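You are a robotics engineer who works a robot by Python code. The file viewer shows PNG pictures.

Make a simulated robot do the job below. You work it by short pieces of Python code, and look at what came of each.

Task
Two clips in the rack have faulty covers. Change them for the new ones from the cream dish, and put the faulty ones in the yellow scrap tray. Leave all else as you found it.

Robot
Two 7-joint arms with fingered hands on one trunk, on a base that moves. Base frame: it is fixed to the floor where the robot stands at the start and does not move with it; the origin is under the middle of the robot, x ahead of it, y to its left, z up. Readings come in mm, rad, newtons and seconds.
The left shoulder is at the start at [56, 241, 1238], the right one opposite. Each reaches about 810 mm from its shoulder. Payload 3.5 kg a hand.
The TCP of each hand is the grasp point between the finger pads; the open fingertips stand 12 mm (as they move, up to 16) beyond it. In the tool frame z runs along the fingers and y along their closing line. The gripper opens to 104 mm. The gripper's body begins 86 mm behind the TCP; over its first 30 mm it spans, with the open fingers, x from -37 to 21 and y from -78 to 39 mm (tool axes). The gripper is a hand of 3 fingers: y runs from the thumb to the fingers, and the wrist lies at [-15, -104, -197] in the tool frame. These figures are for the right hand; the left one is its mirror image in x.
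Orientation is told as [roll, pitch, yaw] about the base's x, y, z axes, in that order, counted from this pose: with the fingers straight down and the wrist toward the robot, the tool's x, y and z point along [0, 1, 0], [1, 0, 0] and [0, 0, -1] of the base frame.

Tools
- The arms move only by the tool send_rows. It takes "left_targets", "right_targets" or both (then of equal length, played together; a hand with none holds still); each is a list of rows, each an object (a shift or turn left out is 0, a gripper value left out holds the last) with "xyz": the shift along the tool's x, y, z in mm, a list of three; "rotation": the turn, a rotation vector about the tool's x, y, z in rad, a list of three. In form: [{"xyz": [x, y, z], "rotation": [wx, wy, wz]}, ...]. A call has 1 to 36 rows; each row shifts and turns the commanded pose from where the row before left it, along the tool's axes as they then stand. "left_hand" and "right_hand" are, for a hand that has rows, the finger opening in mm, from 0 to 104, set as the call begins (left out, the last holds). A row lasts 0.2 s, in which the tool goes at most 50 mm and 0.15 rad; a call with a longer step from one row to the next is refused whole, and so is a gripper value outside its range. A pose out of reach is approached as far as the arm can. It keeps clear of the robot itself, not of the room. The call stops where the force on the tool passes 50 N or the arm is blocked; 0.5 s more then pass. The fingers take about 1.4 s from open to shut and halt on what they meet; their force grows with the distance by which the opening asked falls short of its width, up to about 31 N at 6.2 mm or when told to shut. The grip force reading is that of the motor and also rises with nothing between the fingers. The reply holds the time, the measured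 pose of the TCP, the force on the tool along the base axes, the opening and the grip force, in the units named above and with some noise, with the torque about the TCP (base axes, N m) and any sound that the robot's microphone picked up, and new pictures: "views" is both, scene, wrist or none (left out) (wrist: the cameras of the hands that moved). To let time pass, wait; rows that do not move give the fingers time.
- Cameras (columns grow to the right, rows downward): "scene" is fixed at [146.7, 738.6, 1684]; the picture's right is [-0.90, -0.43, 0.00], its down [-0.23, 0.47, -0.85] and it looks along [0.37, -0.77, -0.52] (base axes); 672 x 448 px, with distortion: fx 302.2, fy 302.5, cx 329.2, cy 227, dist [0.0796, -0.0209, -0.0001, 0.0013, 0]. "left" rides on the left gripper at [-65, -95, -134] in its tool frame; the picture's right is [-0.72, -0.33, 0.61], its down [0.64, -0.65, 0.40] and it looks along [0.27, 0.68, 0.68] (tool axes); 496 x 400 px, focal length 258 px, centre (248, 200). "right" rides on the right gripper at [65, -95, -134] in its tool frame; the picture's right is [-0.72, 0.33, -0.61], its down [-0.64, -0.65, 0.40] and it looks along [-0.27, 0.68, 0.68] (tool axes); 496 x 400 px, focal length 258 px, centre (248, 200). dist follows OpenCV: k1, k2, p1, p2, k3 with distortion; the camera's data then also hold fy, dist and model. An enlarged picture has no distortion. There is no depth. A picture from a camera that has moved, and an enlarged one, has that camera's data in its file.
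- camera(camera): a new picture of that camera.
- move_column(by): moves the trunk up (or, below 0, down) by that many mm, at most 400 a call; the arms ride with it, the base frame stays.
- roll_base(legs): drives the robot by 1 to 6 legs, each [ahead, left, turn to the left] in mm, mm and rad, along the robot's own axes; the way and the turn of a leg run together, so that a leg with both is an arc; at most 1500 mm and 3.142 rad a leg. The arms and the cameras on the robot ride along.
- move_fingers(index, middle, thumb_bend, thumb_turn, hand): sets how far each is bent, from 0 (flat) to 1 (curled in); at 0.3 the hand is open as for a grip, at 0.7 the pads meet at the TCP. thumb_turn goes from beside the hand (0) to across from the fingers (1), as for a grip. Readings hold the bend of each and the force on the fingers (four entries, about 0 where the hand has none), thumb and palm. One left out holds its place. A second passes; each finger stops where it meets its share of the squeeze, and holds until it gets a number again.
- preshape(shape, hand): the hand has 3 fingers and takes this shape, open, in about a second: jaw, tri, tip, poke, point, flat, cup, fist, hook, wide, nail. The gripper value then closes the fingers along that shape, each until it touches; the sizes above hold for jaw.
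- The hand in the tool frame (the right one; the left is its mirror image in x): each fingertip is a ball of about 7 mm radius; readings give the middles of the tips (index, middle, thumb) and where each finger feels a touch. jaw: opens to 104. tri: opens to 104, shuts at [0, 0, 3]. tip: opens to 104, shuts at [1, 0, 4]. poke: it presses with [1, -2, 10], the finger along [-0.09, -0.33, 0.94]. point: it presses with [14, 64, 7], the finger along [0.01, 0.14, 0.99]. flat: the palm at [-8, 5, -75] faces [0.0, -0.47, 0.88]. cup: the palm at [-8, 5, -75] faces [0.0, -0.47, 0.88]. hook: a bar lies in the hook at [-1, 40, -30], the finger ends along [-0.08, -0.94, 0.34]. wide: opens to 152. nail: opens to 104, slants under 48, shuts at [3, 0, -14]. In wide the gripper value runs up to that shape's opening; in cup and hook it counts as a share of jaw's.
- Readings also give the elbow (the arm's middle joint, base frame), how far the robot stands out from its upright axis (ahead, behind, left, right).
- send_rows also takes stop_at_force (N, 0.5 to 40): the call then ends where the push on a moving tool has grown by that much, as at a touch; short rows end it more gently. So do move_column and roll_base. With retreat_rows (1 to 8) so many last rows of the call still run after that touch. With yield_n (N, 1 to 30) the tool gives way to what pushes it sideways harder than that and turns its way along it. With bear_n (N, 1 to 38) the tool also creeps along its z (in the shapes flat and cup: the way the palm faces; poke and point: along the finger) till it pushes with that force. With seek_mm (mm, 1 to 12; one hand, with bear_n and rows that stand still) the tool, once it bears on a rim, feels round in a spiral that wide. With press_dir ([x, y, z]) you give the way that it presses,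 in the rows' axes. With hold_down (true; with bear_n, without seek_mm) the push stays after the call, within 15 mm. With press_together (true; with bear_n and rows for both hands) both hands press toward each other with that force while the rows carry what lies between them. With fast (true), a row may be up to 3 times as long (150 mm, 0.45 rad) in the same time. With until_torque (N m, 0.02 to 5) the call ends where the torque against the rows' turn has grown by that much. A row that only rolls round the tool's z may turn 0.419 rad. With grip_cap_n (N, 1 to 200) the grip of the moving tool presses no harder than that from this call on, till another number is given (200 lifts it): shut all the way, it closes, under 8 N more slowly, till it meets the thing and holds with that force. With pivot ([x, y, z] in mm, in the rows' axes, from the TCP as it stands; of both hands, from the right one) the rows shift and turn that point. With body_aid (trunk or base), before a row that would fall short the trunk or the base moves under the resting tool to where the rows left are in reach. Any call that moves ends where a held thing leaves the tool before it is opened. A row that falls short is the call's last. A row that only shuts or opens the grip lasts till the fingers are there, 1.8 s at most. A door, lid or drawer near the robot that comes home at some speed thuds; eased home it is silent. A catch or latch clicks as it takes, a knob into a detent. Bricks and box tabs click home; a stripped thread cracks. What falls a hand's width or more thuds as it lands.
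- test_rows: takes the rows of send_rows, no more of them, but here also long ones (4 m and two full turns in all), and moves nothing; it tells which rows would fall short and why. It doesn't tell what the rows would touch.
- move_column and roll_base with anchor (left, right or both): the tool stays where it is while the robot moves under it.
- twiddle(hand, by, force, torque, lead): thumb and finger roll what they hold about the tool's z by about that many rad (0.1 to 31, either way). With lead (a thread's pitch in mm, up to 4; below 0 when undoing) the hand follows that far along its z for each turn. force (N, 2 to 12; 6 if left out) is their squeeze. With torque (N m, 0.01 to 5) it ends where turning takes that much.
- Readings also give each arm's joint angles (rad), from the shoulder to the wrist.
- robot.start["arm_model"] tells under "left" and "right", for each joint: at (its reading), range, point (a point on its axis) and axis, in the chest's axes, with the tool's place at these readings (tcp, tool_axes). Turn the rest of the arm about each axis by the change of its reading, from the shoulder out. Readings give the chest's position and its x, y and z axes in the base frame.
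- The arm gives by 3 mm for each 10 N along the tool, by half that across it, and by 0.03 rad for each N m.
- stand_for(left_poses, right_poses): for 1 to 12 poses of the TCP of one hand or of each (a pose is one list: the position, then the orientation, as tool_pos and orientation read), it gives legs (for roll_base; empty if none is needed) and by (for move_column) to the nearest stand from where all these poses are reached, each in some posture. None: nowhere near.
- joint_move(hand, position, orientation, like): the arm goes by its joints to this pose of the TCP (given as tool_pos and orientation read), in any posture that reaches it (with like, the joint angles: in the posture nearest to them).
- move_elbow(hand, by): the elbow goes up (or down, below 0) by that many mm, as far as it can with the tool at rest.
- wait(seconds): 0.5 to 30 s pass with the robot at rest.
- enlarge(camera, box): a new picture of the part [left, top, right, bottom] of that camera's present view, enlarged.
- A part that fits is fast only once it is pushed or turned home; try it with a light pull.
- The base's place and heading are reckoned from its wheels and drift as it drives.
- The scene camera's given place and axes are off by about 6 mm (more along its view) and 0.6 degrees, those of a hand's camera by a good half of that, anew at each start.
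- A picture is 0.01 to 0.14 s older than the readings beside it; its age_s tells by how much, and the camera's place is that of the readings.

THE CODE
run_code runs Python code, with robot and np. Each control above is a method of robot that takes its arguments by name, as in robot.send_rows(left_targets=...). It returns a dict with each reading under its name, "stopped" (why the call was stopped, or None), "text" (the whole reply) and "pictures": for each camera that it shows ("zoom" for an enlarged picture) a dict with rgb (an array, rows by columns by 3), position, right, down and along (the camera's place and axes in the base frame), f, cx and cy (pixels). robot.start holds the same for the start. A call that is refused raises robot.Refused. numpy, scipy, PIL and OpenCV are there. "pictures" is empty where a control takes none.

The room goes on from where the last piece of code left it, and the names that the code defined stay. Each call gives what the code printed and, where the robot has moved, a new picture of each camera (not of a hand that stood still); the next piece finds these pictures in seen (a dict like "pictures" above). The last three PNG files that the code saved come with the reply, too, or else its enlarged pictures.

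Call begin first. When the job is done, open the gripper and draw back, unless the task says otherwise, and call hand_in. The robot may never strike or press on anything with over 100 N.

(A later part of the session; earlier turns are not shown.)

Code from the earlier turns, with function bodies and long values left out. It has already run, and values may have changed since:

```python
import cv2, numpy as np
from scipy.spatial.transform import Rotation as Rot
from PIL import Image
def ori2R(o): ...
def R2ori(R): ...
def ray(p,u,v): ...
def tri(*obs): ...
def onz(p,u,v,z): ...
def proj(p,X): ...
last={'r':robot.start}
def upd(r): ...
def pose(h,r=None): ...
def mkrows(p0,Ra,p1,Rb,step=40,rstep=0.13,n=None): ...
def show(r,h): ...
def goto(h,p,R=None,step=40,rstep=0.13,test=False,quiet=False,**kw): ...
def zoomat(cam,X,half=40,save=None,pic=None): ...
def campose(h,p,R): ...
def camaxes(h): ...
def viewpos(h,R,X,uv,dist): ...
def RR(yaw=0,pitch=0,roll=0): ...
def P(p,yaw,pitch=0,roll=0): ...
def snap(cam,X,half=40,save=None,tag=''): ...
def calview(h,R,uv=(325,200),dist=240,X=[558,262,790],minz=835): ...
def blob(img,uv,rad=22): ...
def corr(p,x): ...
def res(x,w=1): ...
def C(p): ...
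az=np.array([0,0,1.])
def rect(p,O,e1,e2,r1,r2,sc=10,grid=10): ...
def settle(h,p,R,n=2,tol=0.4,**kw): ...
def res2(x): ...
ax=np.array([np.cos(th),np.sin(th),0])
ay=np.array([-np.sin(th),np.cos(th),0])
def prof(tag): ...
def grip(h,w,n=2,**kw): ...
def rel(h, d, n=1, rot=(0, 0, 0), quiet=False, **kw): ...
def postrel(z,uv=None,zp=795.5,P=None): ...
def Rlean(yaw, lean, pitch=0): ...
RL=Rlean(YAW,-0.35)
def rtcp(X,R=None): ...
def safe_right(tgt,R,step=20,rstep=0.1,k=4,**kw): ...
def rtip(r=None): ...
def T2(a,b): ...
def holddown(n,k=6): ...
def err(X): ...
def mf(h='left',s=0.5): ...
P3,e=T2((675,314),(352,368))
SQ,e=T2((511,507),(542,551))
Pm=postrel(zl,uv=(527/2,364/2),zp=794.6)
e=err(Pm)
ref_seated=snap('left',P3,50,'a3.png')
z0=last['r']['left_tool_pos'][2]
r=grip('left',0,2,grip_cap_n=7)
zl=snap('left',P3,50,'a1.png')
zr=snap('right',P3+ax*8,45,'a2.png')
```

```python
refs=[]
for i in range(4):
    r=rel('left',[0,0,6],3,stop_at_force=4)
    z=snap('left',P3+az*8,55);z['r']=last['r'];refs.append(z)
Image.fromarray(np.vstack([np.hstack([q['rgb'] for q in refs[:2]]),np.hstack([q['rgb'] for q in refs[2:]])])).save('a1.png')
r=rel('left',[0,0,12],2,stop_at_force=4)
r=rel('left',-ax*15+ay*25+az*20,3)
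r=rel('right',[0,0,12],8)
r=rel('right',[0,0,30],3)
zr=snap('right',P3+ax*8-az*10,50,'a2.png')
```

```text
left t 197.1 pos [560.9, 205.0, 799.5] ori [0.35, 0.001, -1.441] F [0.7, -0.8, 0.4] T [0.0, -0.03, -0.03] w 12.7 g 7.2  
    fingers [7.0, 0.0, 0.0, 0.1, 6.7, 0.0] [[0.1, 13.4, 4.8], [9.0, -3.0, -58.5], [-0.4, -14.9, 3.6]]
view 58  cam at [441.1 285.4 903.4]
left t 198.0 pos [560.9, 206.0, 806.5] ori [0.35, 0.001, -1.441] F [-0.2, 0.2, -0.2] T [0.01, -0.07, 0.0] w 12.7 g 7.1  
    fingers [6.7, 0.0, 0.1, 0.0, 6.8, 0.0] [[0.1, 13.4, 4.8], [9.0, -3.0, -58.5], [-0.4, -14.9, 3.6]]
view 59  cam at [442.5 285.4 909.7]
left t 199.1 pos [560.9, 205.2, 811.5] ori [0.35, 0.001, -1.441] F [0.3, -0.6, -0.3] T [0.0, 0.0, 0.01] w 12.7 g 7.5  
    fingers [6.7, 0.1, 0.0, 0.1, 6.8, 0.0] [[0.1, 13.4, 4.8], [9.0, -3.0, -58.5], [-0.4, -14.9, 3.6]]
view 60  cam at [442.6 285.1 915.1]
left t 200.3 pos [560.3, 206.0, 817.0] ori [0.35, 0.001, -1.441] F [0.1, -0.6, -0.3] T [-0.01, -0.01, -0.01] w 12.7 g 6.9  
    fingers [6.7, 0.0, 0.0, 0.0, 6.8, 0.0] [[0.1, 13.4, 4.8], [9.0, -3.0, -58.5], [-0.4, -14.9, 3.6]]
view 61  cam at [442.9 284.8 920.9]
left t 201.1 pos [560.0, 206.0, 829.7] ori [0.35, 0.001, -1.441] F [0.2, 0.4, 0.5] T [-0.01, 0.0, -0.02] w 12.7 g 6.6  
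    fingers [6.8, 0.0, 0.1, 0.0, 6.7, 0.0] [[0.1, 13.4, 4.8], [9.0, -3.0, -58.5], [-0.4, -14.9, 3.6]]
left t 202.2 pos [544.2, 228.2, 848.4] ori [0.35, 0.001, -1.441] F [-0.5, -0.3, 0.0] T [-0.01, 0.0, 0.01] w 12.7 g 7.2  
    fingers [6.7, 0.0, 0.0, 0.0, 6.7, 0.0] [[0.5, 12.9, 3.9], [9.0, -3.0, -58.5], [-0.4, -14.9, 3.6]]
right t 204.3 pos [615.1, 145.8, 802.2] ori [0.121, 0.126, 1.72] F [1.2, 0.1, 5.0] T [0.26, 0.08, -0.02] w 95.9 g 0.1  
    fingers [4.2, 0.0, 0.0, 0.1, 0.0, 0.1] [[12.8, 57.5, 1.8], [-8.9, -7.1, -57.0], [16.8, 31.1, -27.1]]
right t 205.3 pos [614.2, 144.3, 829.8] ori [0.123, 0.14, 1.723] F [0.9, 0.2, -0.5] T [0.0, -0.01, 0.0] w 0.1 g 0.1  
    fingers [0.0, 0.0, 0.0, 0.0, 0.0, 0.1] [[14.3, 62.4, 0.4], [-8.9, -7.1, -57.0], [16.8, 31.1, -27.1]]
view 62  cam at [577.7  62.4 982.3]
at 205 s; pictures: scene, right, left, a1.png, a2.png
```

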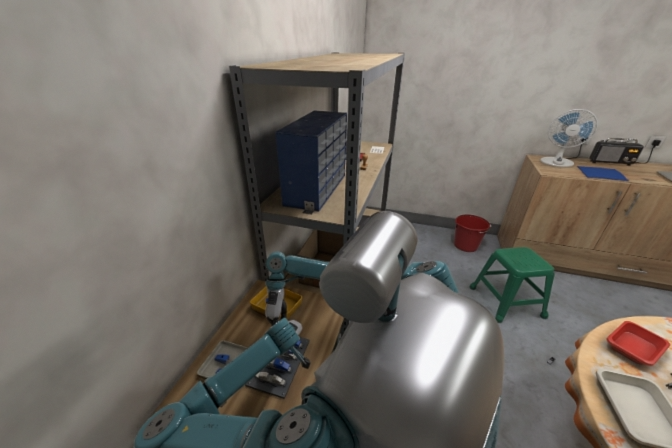

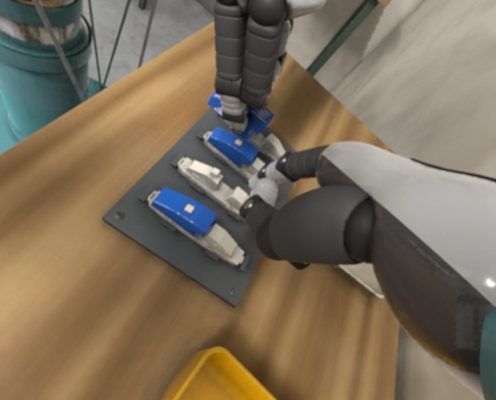

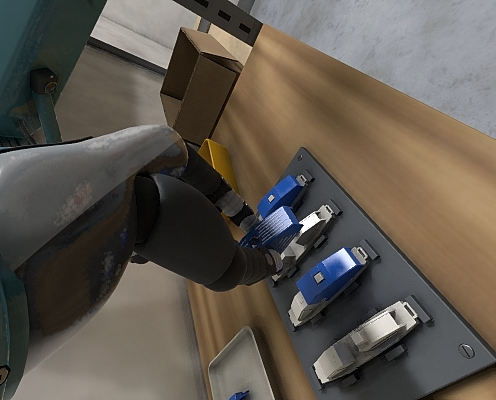

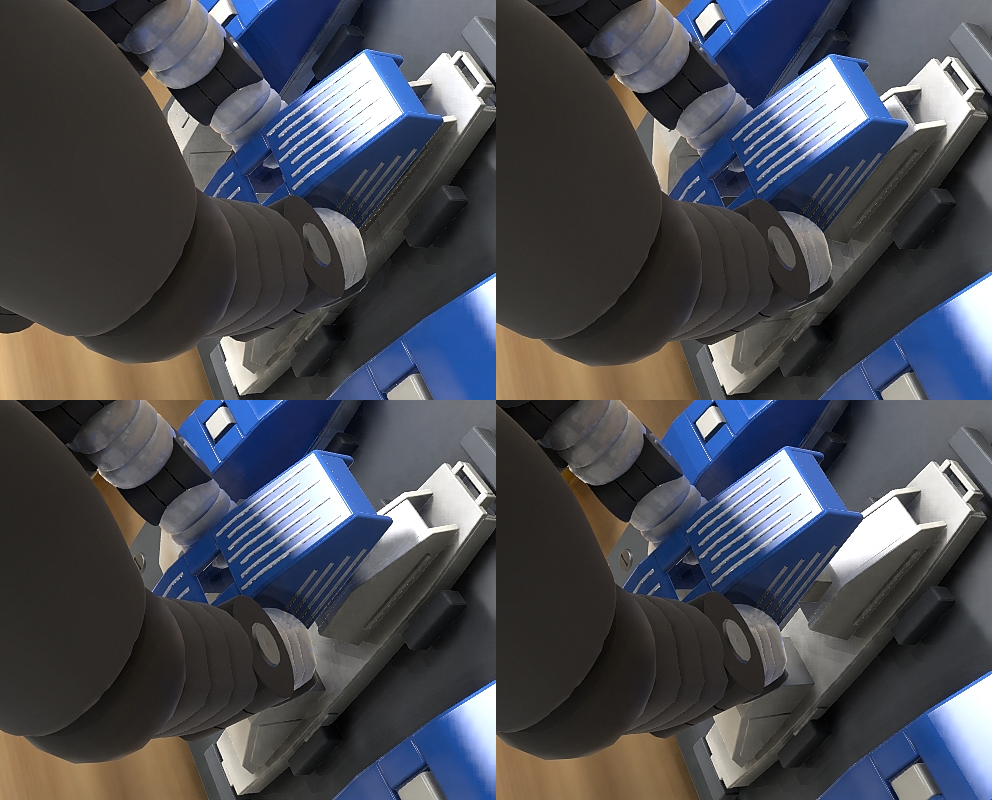

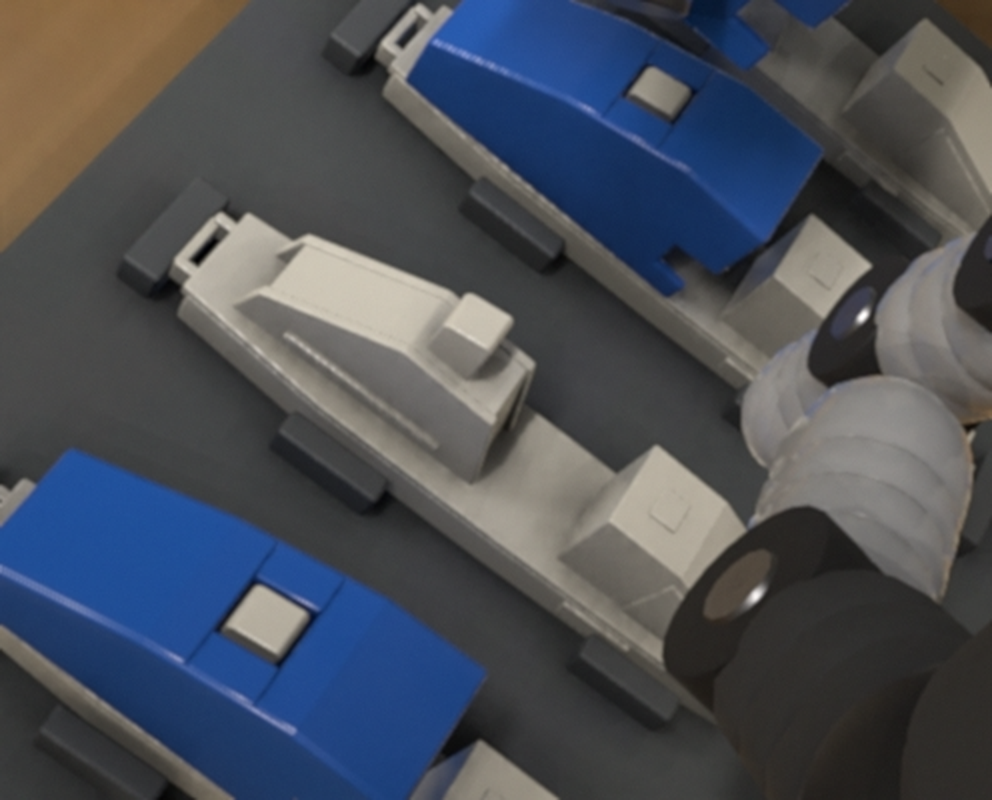

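```python
r=rel('right',[0,0,25],2)
r=safe_right([520,60,910],RR(0.8,0.05),step=25,k=5)
r=safe_right([430,-35,920],RR(0.4,0),step=25,k=5)
RT=RR(-1.1,-0.18,0.33)
D2=np.array([686,18,778.])
p0,Ra=pose('left')
rows=mkrows(p0,Ra,D2+[0,0,80],RT)+mkrows(D2+[0,0,80],RT,D2,RT)
t=robot.test_rows(left_targets=rows)['text'];print(t)
if 'every row' in t:
    r=rel('left',[0,0,15],1)
    r=goto('left',D2+[0,0,80],RT,step=25);print(r['left_elbow'])
    r=goto('left',D2+[0,0,40],RT,step=15,stop_at_force=3)
```

```text
right t 206.1 pos [613.9, 145.6, 853.4] ori [0.122, 0.14, 1.72] F [-0.3, 0.0, 0.0] T [-0.01, -0.02, 0.0] w 0.1 g 0.1  
    fingers [0.1, 0.0, 0.0, 0.1, 0.1, 0.0] [[14.3, 62.4, 0.4], [-8.9, -7.1, -57.0], [16.8, 31.1, -27.1]]
10 every row is in reach
[567.6, 102.4, 884.0] elbow [342.2, -108.3, 976.0] [-0.6, 0.0, -0.4] None
[521.0, 59.8, 910.6] elbow [263.8, -157.0, 975.7] [-0.7, -0.1, -0.4] None
6 every row is in reach
[445.7, -20.2, 917.5] elbow [121.6, -207.5, 1044.0] [-0.8, 0.1, -1.2] None
[431.1, -35.8, 918.9] elbow [93.7, -199.7, 1036.0] [0.0, 0.0, -0.6] None
every row is in reach
left fingertips at the last pose, as now bent (base frame): [[690.0, 6.0, 778.0], [668.0, 26.0, 836.0], [677.0, 31.0, 773.0]]
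left t 211.4 pos [542.1, 226.3, 863.4] ori [0.349, 0.002, -1.439] F [-0.4, -0.3, 0.1] T [0.01, -0.03, 0.0] w 14.1 g 6.8  
    fingers [7.1, 0.0, 0.1, 0.0, 7.1, 0.0] [[-0.3, 13.2, 4.3], [9.0, -3.0, -58.5], [-0.5, -14.9, 3.3]]
left t 214.1 pos [686.9, 20.7, 857.7] ori [0.335, -0.177, -1.104] F [0.3, 0.4, 0.1] T [-0.03, 0.01, -0.03] w 14.2 g 7.0  
[528.0, 391.4, 1050.2]
left t 216.2 pos [684.1, 16.4, 817.4] ori [0.324, -0.177, -1.102] F [0.5, -0.3, -0.2] T [0.0, -0.01, 0.0] w 14.2 g 6.7
at 216 s; pictures: scene, right, left
```

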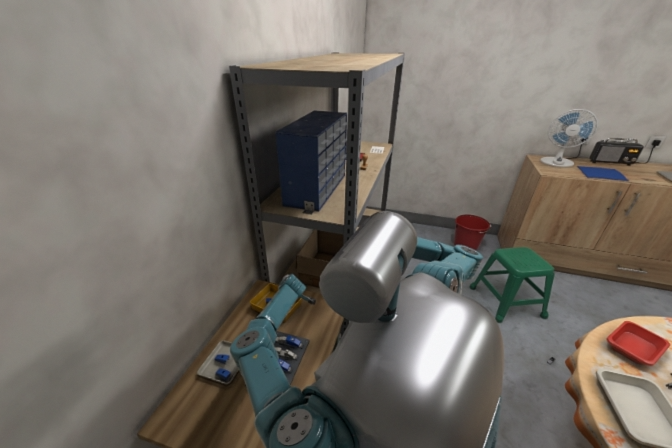

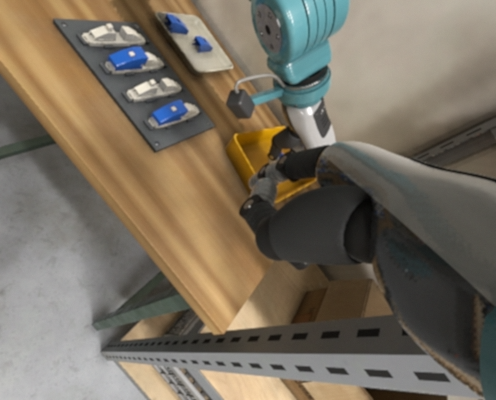

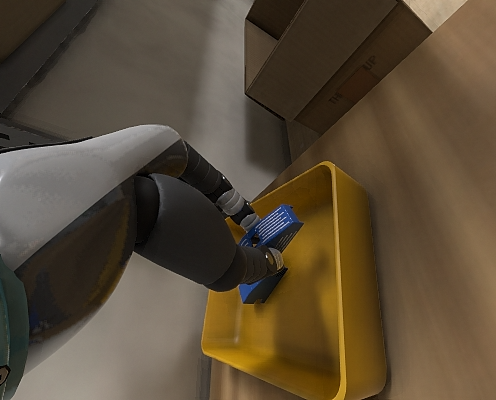

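```python
r=rel('left',[3,3,-25],5,stop_at_force=2)
r=rel('left',[0,0,-18],9,stop_at_force=1.5)
z=snap('left',pose('left')[0],70,'a2.png')
r=rel('left',[0,0,1.5],1)
r=grip('left',27,4);show(r,'left')
r=rel('left',[0,0,30],3)
r=rel('left',[0,0,60],3)
z=snap('left',np.array([715,25,770]),100,'a1.png')
```

```text
left t 218.1 pos [688.5, 18.8, 792.5] ori [0.324, -0.177, -1.102] F [-0.2, -0.1, -0.2] T [0.02, 0.04, -0.02] w 14.2 g 7.2  
    fingers [7.0, 0.1, 0.0, 0.0, 7.0, 0.0] [[-0.3, 13.2, 4.3], [9.0, -3.0, -58.5], [-0.5, -14.9, 3.3]]
left t 220.2 pos [687.7, 20.6, 780.4] ori [0.324, -0.177, -1.102] F [0.7, -0.3, 0.7] T [0.01, -0.01, -0.01] w 14.1 g 7.5 STOP stopped in row 8 (left hand): the force on the tool changed by as much as was asked; the commanded pose now lies on the row's line, as far along as the tool got
    fingers [7.3, 0.0, 0.1, 0.0, 7.3, 0.0] [[-0.3, 13.2, 4.3], [9.0, -3.0, -58.5], [-1.3, -14.6, 3.4]]
view 63  cam at [543.3  71.5 868.9]
left t 220.8 pos [686.2, 20.4, 782.5] ori [0.324, -0.177, -1.102] F [-0.3, 0.2, 0.4] T [-0.05, 0.01, -0.01] w 14.1 g 7.3  
    fingers [7.2, 0.0, 0.0, 0.0, 7.2, 0.0] [[-0.3, 13.2, 4.3], [9.0, -3.0, -58.5], [-1.3, -14.6, 3.4]]
left t 222.8 pos [686.4, 20.5, 782.6] ori [0.324, -0.177, -1.102] F [-0.7, -0.7, 0.0] T [0.0, 0.01, 0.0] w 24.6 g 0.0  
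left t 223.9 pos [687.6, 19.7, 811.9] ori [0.326, -0.177, -1.102] F [0.8, 0.1, 0.1] T [-0.01, 0.04, 0.02] w 24.6 g 0.0  
    fingers [0.1, 0.1, 0.1, 0.1, 0.0, 0.0] [[0.5, 21.1, 4.4], [9.4, -3.5, -48.2], [0.0, -20.8, 3.2]]
left t 224.9 pos [687.1, 20.5, 870.8] ori [0.324, -0.177, -1.102] F [-0.2, -0.4, -0.8] T [0.01, -0.01, 0.01] w 24.6 g 0.0  
    fingers [0.0, 0.0, 0.1, 0.1, 0.0, 0.0] [[0.5, 21.1, 4.4], [9.4, -3.5, -48.2], [0.0, -20.8, 3.2]]
view 64  cam at [543.8  72.7 960. ]
at 225 s; pictures: scene, left, a2.png, a1.png
```

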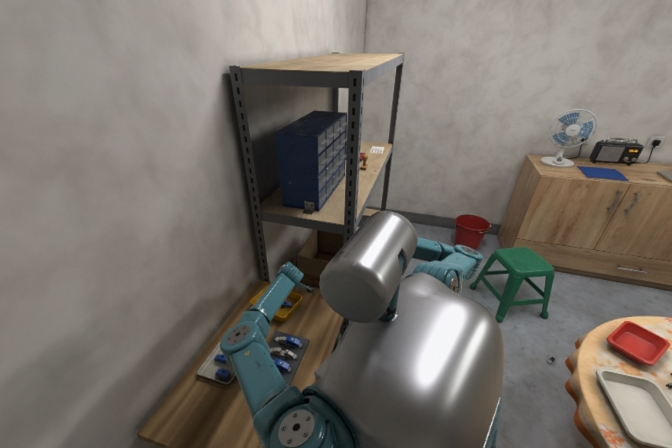

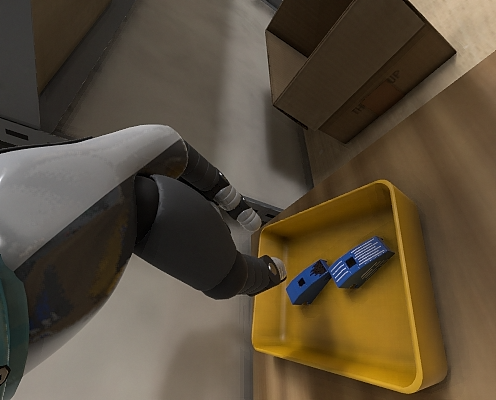

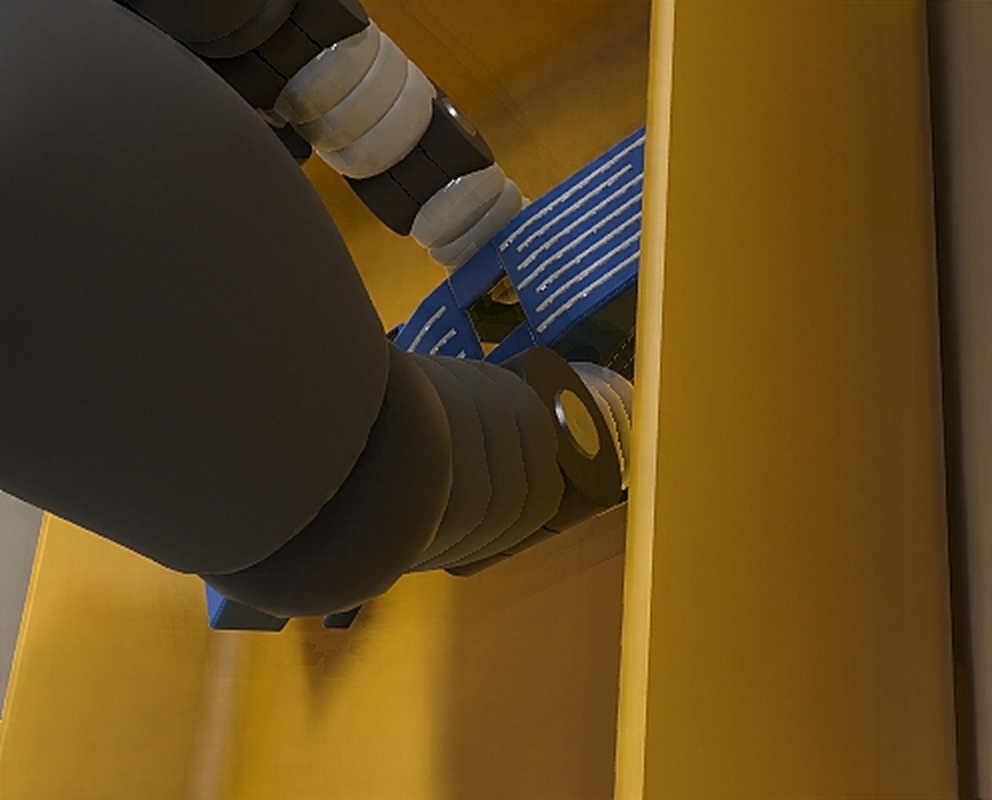

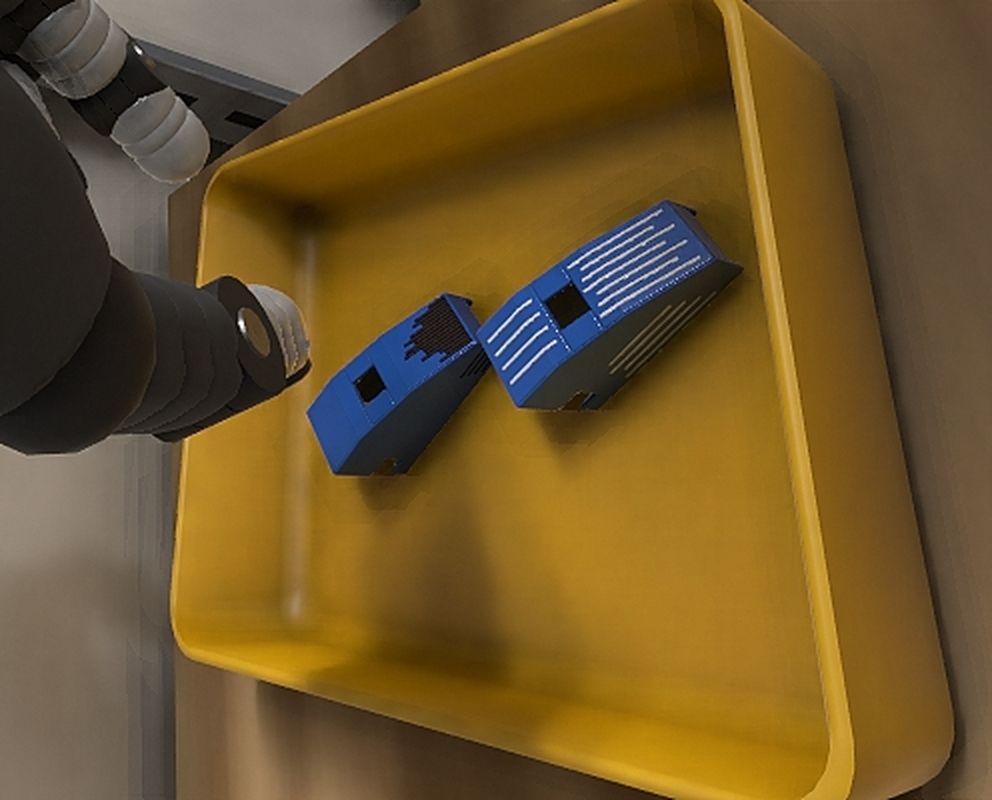

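```python
DC=np.array([728,326,780.])
goto('left',[690,200,890],RR(-1.3,0,0.15),step=30)
R=RR(-1.3,0.2,0.15);p=viewpos('left',R,DC,(330,200),235);print(p)
goto('left',p,R,step=25);upd(robot.wait(seconds=0.5))
d1=snap('left',DC,52,'a1.png')
R=RR(-0.3,0.1,0.0);p=viewpos('left',R,DC,(330,200),235);print(p)
goto('left',p,R,step=25);upd(robot.wait(seconds=0.5))
d2=snap('left',DC,52,'a2.png')
```

```text
left t 226.8 pos [690.3, 198.4, 891.6] ori [0.155, -0.007, -1.294] F [0.6, -0.5, 0.5] T [0.02, 0.02, -0.01] w 24.6 g 0.1  
view dir [ 0.26 -0.32 -0.91] in tool [-56.15  34.79  61.7 ]
[767.18 357.96 854.93]
left t 228.8 pos [767.9, 358.0, 852.6] ori [0.147, 0.198, -1.302] F [-0.1, 0.6, -0.1] T [-0.01, 0.02, 0.01] w 24.6 g 0.1  
view 65  cam at [667.8 401.3 992.2]
view dir [ 0.46 -0.1  -0.88] in tool [-56.15  34.79  61.7 ]
[717.4  388.05 844.87]
left t 231.3 pos [717.2, 389.6, 847.0] ori [0.003, 0.101, -0.296] F [0.1, 0.1, -0.2] T [0.02, -0.02, 0.0] w 24.6 g 0.1  
view 66  cam at [620.5 349.8 989.8]
at 232 s; pictures: scene, left, a1.png, a2.png
```

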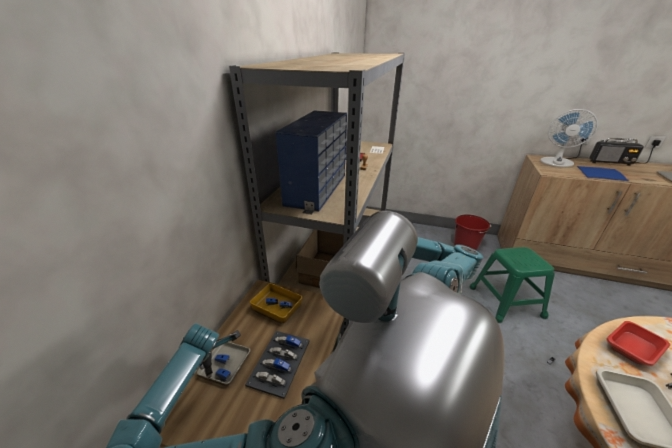

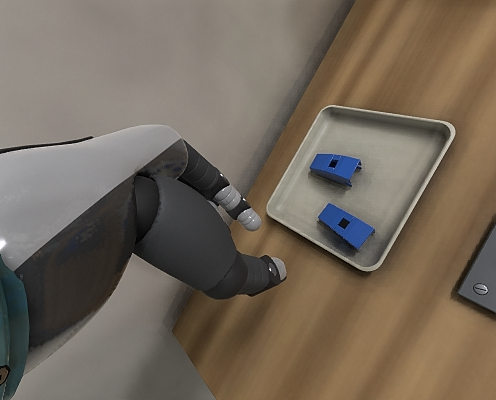

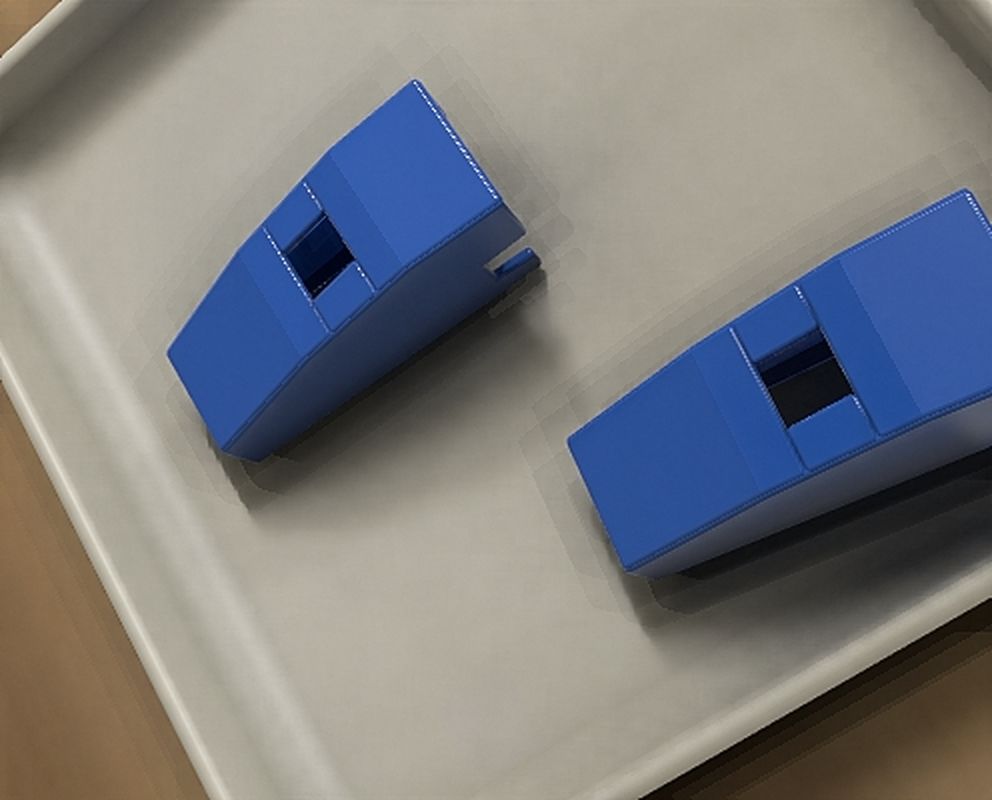

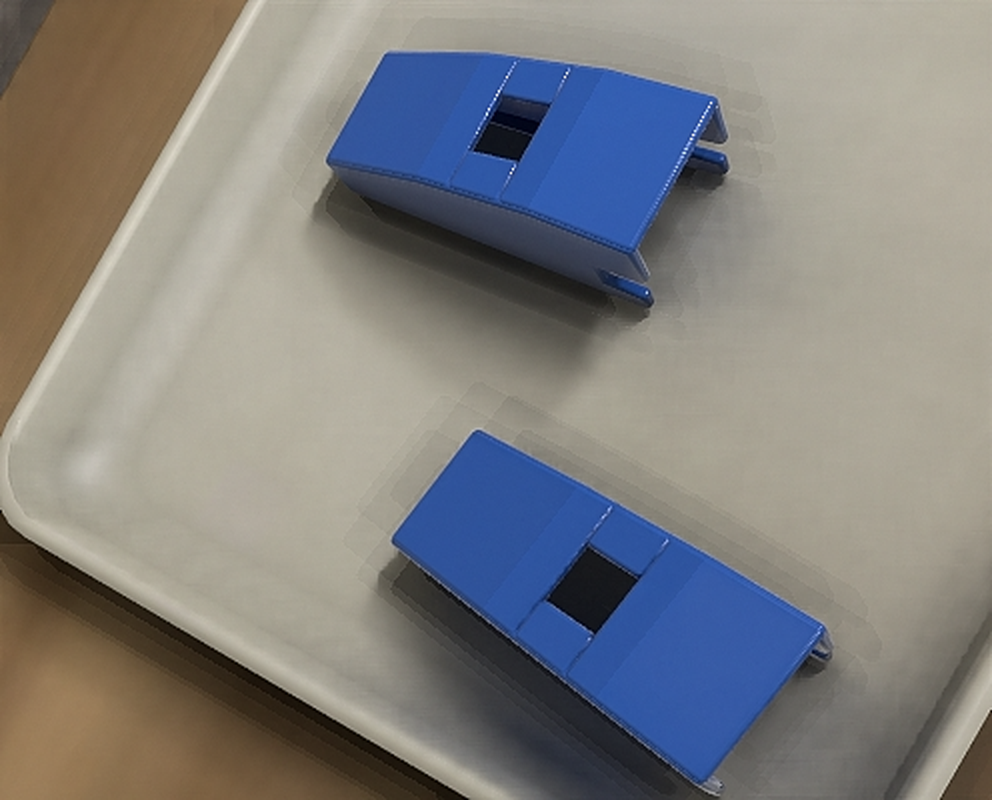

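```python
def TT(a,b): return tri((C(d1),a[0]/2,a[1]/2),(C(d2),b[0]/2,b[1]/2))
A={'F-':((415,80),(716,97)),'F+':((499,198),(633,250)),'R-':((168,353),(386,53)),'R+':((224,452),(328,162)),'wF-':((325,214),(551,103)),'wF+':((356,261),(520,160)),'wR+':((313,298),(472,151)),'wR-':((283,253),(502,95)),'fork+':((540,262),(653,303))}
B={'F-':((967,190),(823,626)),'R-':((569,441),(478,431)),'R+':((626,571),(393,541)),'wF-':((820,329),(640,576)),'wF+':((853,392),(594,634)),'wR+':((788,428),(548,601)),'wR-':((755,364),(591,546))}
PA={k:TT(*v) for k,v in A.items()};PB={k:TT(*v) for k,v in B.items()}
PB['F+']=(onz(C(d2),706/2,782/2,PB['F-'][0][2]),0)
COV={}
for n,Pd in [('A',PA),('B',PB)]:
    w=np.mean([Pd[k][0] for k in ['wF-','wF+','wR+','wR-']],0)
    d=(Pd['F-'][0]+Pd['F+'][0]-Pd['R-'][0]-Pd['R+'][0])/2;hd=np.arctan2(d[1],d[0])
    COV[n]=(w,hd);print(n,'window',w,'heading',np.degrees(hd))
    Rz=Rot.from_euler('z',hd).as_matrix()
    for k,v in Pd.items(): print('  ',k,Rz.T@(v[0]-w),v[1])
full=robot.camera(camera='left')['pictures']['left']
for uv in [(327,104),(457,123),(371,273),(264,211)]: print(onz(C(full),*uv,775))
```

```text
A window [743.54 305.51 784.08] heading -171.62465302668053
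   F- [20.79  9.06  1.67] [0.02, 0.02]
   F+ [20.92 -9.56  1.96] [0.24, 0.24]
   R- [-25.54   7.43  -8.63] [0.03, 0.03]
   R+ [-25.98  -7.94  -9.67] [0.05, 0.05]
   wF- [3.37 3.73 0.52] [0.11, 0.11]
   wF+ [ 3.41 -3.64  0.52] [0.09, 0.09]
   wR+ [-3.21 -3.81 -0.26] [0.19, 0.19]
   wR- [-3.57  3.72 -0.78] [0.12, 0.12]
   fork+ [ 16.75  -9.14 -18.63] [0.05, 0.05]
B window [703.4  344.38 783.85] heading 178.98058176757687
   F- [20.66  9.19  1.85] [0.07, 0.07]
   R- [-26.04   7.91  -9.72] [0.01, 0.01]
   R+ [-26.19  -7.93  -9.75] [0.09, 0.09]
   wF- [3.45 3.63 0.8 ] [0.09, 0.09]
   wF+ [ 3.61 -3.76  1.51] [0.03, 0.03]
   wR+ [-3.55 -3.57 -1.25] [0.11, 0.11]
   wR- [-3.51  3.7  -1.06] [0.16, 0.16]
   F+ [21.17 -9.21  1.85] 0
[796.94 251.45 775.  ]
[685.   237.41 775.  ]
[668.58 363.34 775.  ]
[782.39 378.27 775.  ]
at 232 s; pictures: none, as the robot has not moved
```

```python
ims=[]
for z_ in [774,778,782]:
    O=np.array([720,345,z_])
    ims.append(np.hstack([rect(C(d),O,np.array([1.,0,0]),np.array([0,1.,0]),(-45,60),(-15,45),sc=6,grid=5) for d in (d1,d2)]))
Image.fromarray(np.vstack(ims)).save('a1.png')
```

```text
at 232 s; pictures: a1.png
```

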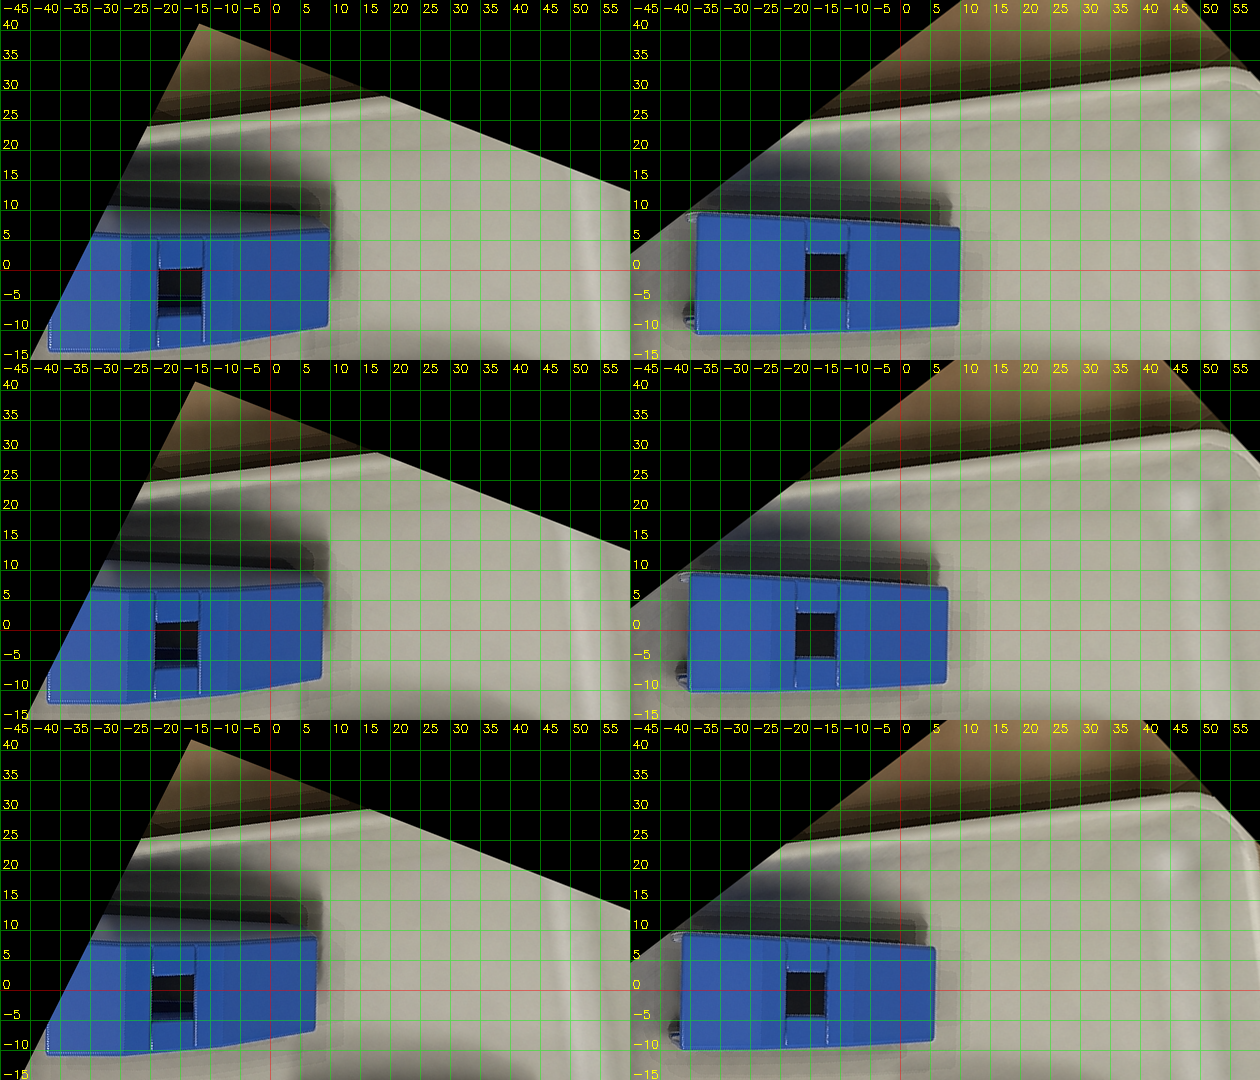

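```python
wA,hA=COV['A'];yA=hA+np.pi-np.pi/2
RA=RR(yA)
SPOT=np.array([585,430,778.])
r=goto('left',wA+az*60,RA,step=25)
p0,Ra=pose('left')
rows=mkrows(p0,Ra,SPOT+az*60,RR(-3.2),rstep=0.15)+mkrows(SPOT+az*60,RR(-3.2),SPOT,RR(-3.2))
print(len(rows),robot.test_rows(left_targets=rows)['text'])
rows=mkrows(p0,Ra,SPOT+az*60,RR(-0.06),rstep=0.15)+mkrows(SPOT+az*60,RR(-0.06),SPOT,RR(-0.06))
print(len(rows),robot.test_rows(left_targets=rows)['text'])
r=grip('left',29,3)
r=goto('left',wA+az*20,RA,step=10,stop_at_force=3)
zl=snap('left',wA,50,'a1.png');print(proj(C(zl),wA)*2)
```

```text
left t 234.1 pos [742.8, 304.0, 844.6] ori [-0.007, -0.005, -1.426] F [0.3, 0.2, -0.1] T [-0.02, 0.0, 0.0] w 24.6 g 0.0  
14 every row is in reach
left fingertips at the last pose, as now bent (base frame): [[565.0, 432.0, 773.0], [589.0, 422.0, 825.0], [607.0, 430.0, 774.0]]
12 every row is in reach
left fingertips at the last pose, as now bent (base frame): [[607.0, 430.0, 774.0], [582.0, 440.0, 826.0], [565.0, 432.0, 775.0]]
left t 237.1 pos [744.3, 305.2, 803.1] ori [0.0, 0.007, -1.424] F [0.7, 0.4, -0.4] T [-0.02, 0.05, 0.01] w 26.4 g 0.1  
view 67  cam at [665.8 388.3 938.7]
[517.45 336.21]
at 237 s; pictures: scene, left, a1.png
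```

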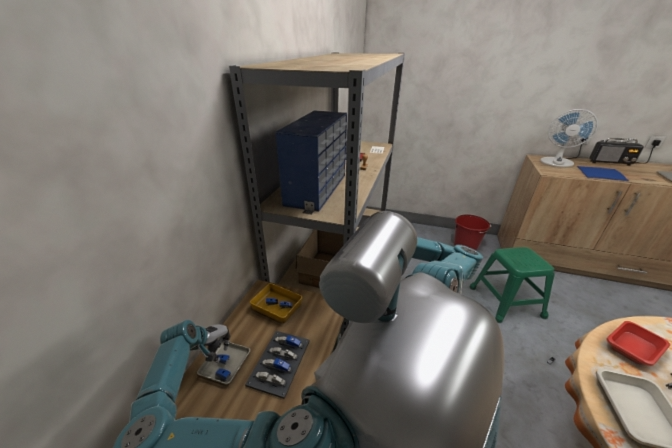

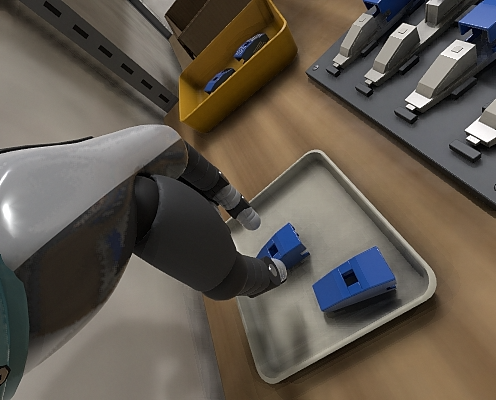

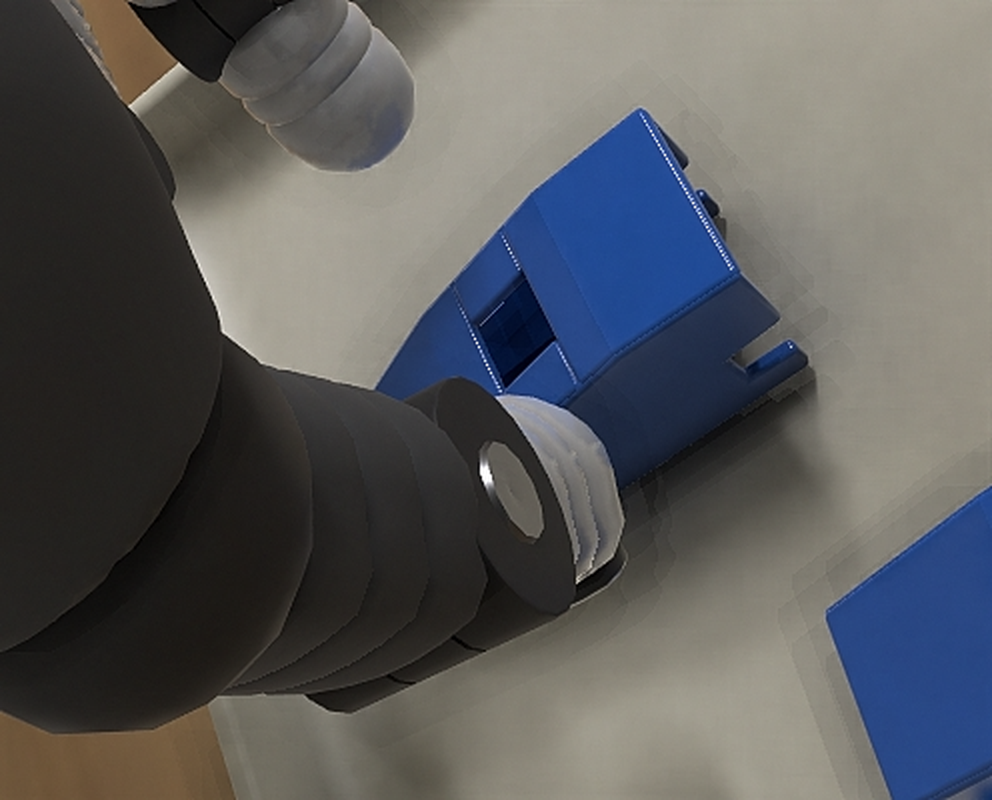

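```python
def pinch():
    p_,R_=pose('left');t=np.array(last['r']['left_fingertips']);return p_+R_@((t[0]+t[2])/2)
W=onz(C(zl),516/2,329/2,784.0);print(W,pinch())
tg=W+np.array([-1.5,-0.2,-7])
d=tg-pinch();r=rel('left',d*[1,1,0.45],4,stop_at_force=2.5);print(pinch())
d=tg-pinch();r=rel('left',d*[0.6,0.6,1],6,stop_at_force=2.5);print(pinch(),tg)
r=grip('left',0,4,grip_cap_n=5);show(r,'left');print(r['left_finger forces'],r.get('left_touch'),r.get('left_mean force'))
zl=snap('left',W,50,'a2.png')
r=rel('left',[0,0,20],4,stop_at_force=3)
r=rel('left',[0,0,40],3)
zl=snap('left',pose('left')[0],50,'a1.png')
```

```text
[743.5  304.79 784.  ] [744.57 305.42 799.3 ]
left t 238.3 pos [741.4, 305.9, 793.4] ori [-0.002, 0.007, -1.424] F [0.4, -0.1, 0.4] T [-0.01, -0.01, -0.01] w 26.4 g 0.1  
    fingers [0.1, 0.0, 0.1, 0.0, 0.0, 0.1] [[0.5, 21.1, 4.4], [9.4, -3.5, -48.2], [0.1, -21.4, 3.2]]
[741.66 306.12 789.6 ]
left t 240.0 pos [741.8, 305.0, 782.2] ori [-0.002, 0.007, -1.424] F [-0.1, -0.2, -0.3] T [0.02, 0.04, -0.03] w 26.4 g 0.1  
    fingers [0.0, 0.1, 0.0, 0.0, 0.1, 0.1] [[0.5, 21.1, 4.4], [9.4, -3.5, -48.2], [0.1, -21.4, 3.2]]
[742.06 305.22 778.4 ] [742.   304.59 777.  ]
left t 241.8 pos [741.8, 305.0, 782.2] ori [-0.002, 0.007, -1.424] F [1.0, -0.1, 0.6] T [0.0, -0.01, -0.02] w 8.9 g 4.5  
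[6.3, 0.0, 0.0, 0.1, 6.3, 0.0] [[-0.1, 8.0, 5.4], None, [0.3, -9.6, 4.8]] [-0.08, -0.22, 0.13]
view 68  cam at [663.4 387.6 916.4]
left t 243.0 pos [741.0, 303.3, 802.2] ori [-0.002, 0.007, -1.424] F [0.8, -0.3, -0.1] T [-0.01, 0.03, -0.02] w 8.9 g 4.8  
    fingers [6.3, 0.0, 0.0, 0.0, 6.4, 0.1] [[-0.7, 12.8, 5.1], [8.3, -1.9, -54.9], [0.5, -16.2, 4.5]]
left t 244.0 pos [739.9, 304.8, 842.1] ori [-0.002, 0.007, -1.424] F [-0.2, -0.3, -0.1] T [0.02, 0.02, 0.0] w 8.9 g 5.1  
    fingers [6.3, 0.0, 0.0, 0.0, 6.3, 0.0] [[-0.7, 12.8, 5.1], [8.3, -1.9, -54.9], [0.5, -16.2, 4.5]]
view 69  cam at [664.  387.6 976.4]
at 244 s; pictures: scene, left, a2.png, a1.png
```

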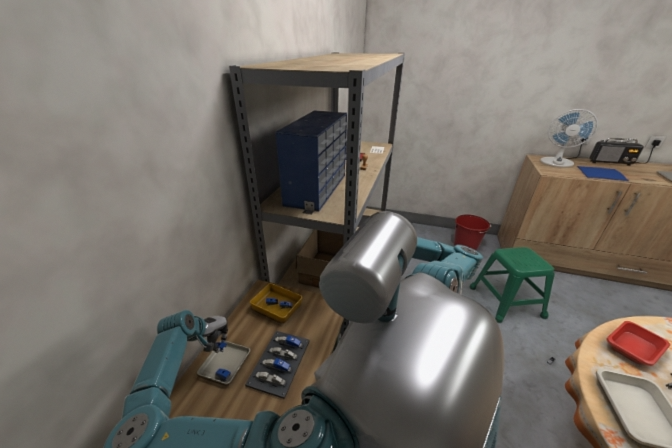

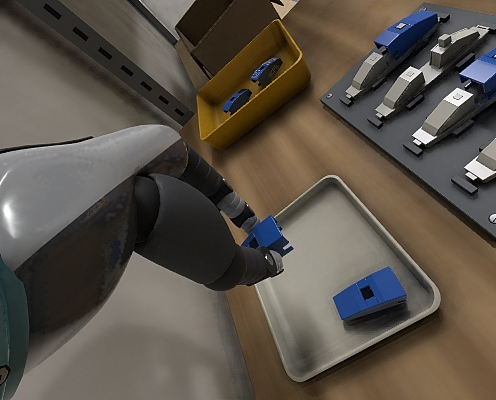

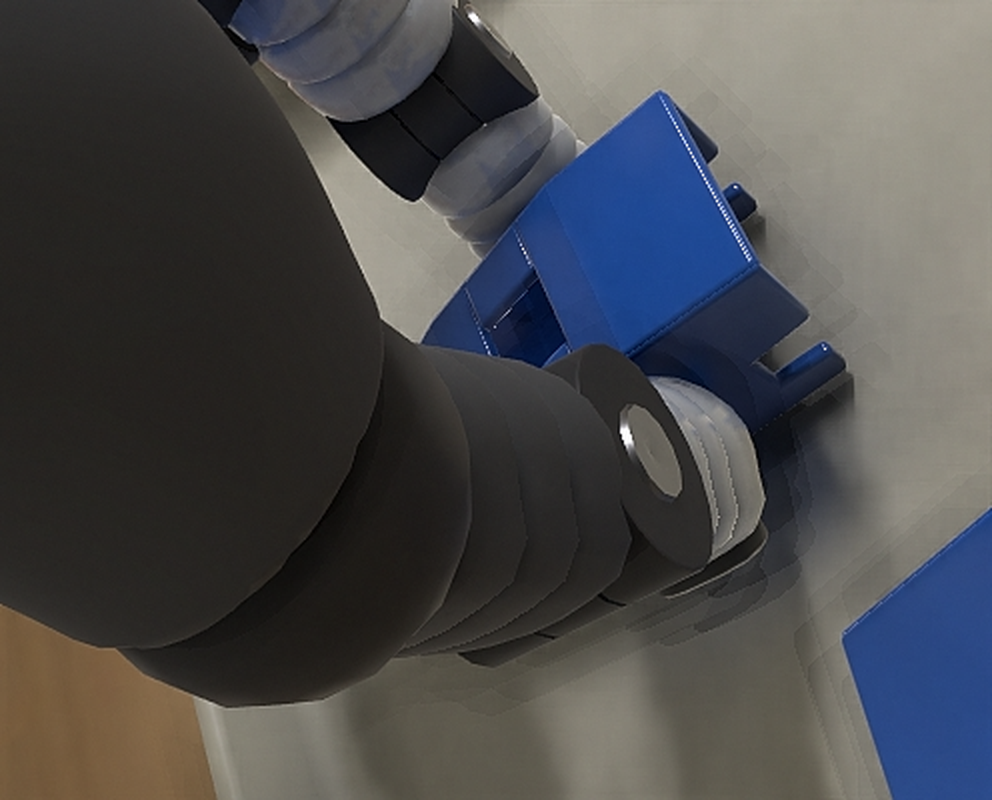

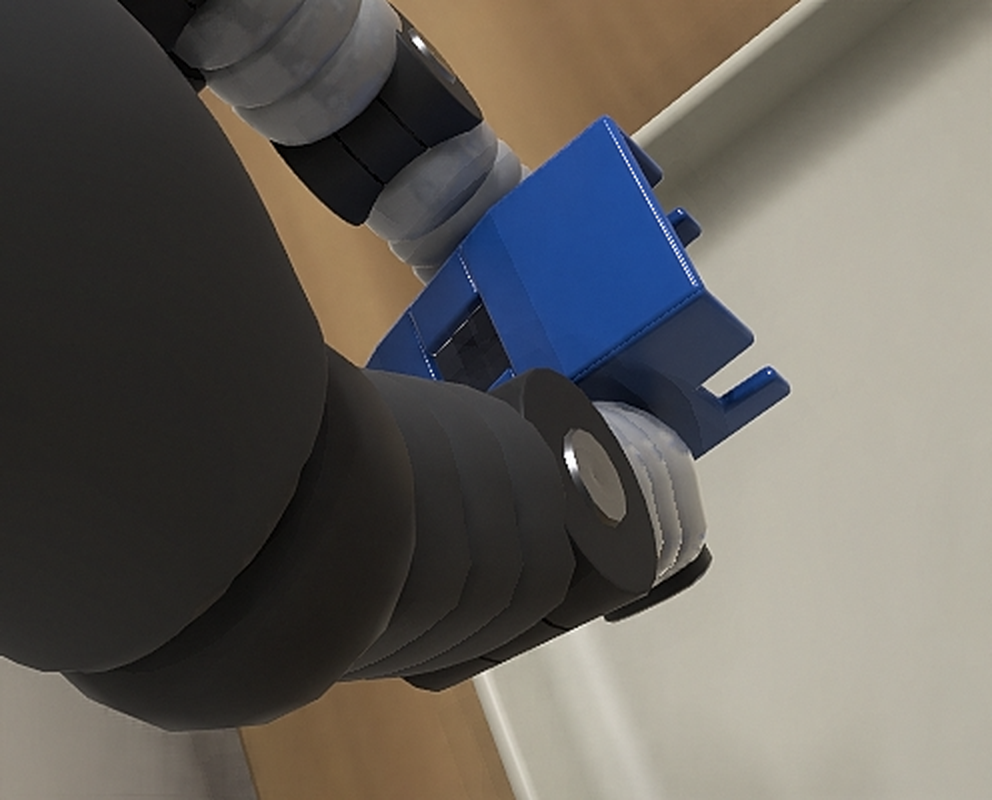

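```python
R1=RR(-3.2)
r=goto('left',[650,400,850],RR(-2.3),step=25,rstep=0.1)
r=goto('left',SPOT+az*40,R1,step=25,rstep=0.1);print(r['left_elbow'])
r=goto('left',SPOT+az*10,R1,step=10,stop_at_force=2)
r=rel('left',[0,0,-14],12,stop_at_force=1.5)
zl=snap('left',pose('left')[0],50,'a2.png')
```

```text
left t 246.3 pos [650.4, 399.6, 848.8] ori [0.009, -0.001, -2.301] F [0.9, -0.3, 0.6] T [0.0, -0.01, 0.03] w 8.9 g 4.5  
left t 248.6 pos [586.0, 430.1, 816.9] ori [-0.001, -0.004, 3.08] F [0.1, 0.2, -0.3] T [0.03, 0.02, -0.01] w 10.4 g 4.8  
[553.4, 650.7, 1048.0]
left t 250.1 pos [583.8, 430.5, 788.3] ori [-0.002, -0.004, 3.082] F [0.9, 0.3, 0.1] T [-0.02, -0.01, 0.0] w 10.4 g 5.5  
left t 253.1 pos [584.0, 430.4, 775.9] ori [-0.002, -0.002, 3.082] F [-0.4, -1.0, 1.5] T [-0.02, 0.05, 0.01] w 10.4 g 5.2 STOP stopped in row 12 (left hand): the force on the tool changed by as much as was asked; the commanded pose now lies on the row's line, as far along as the tool got
    fingers [6.3, 0.0, 0.0, 0.0, 6.5, 0.1] [[-0.7, 12.8, 5.1], [8.3, -1.9, -54.9], [-0.4, -15.9, 2.9]]
view 70  cam at [683.  489.2 910.7]
at 253 s; pictures: scene, left, a2.png
```

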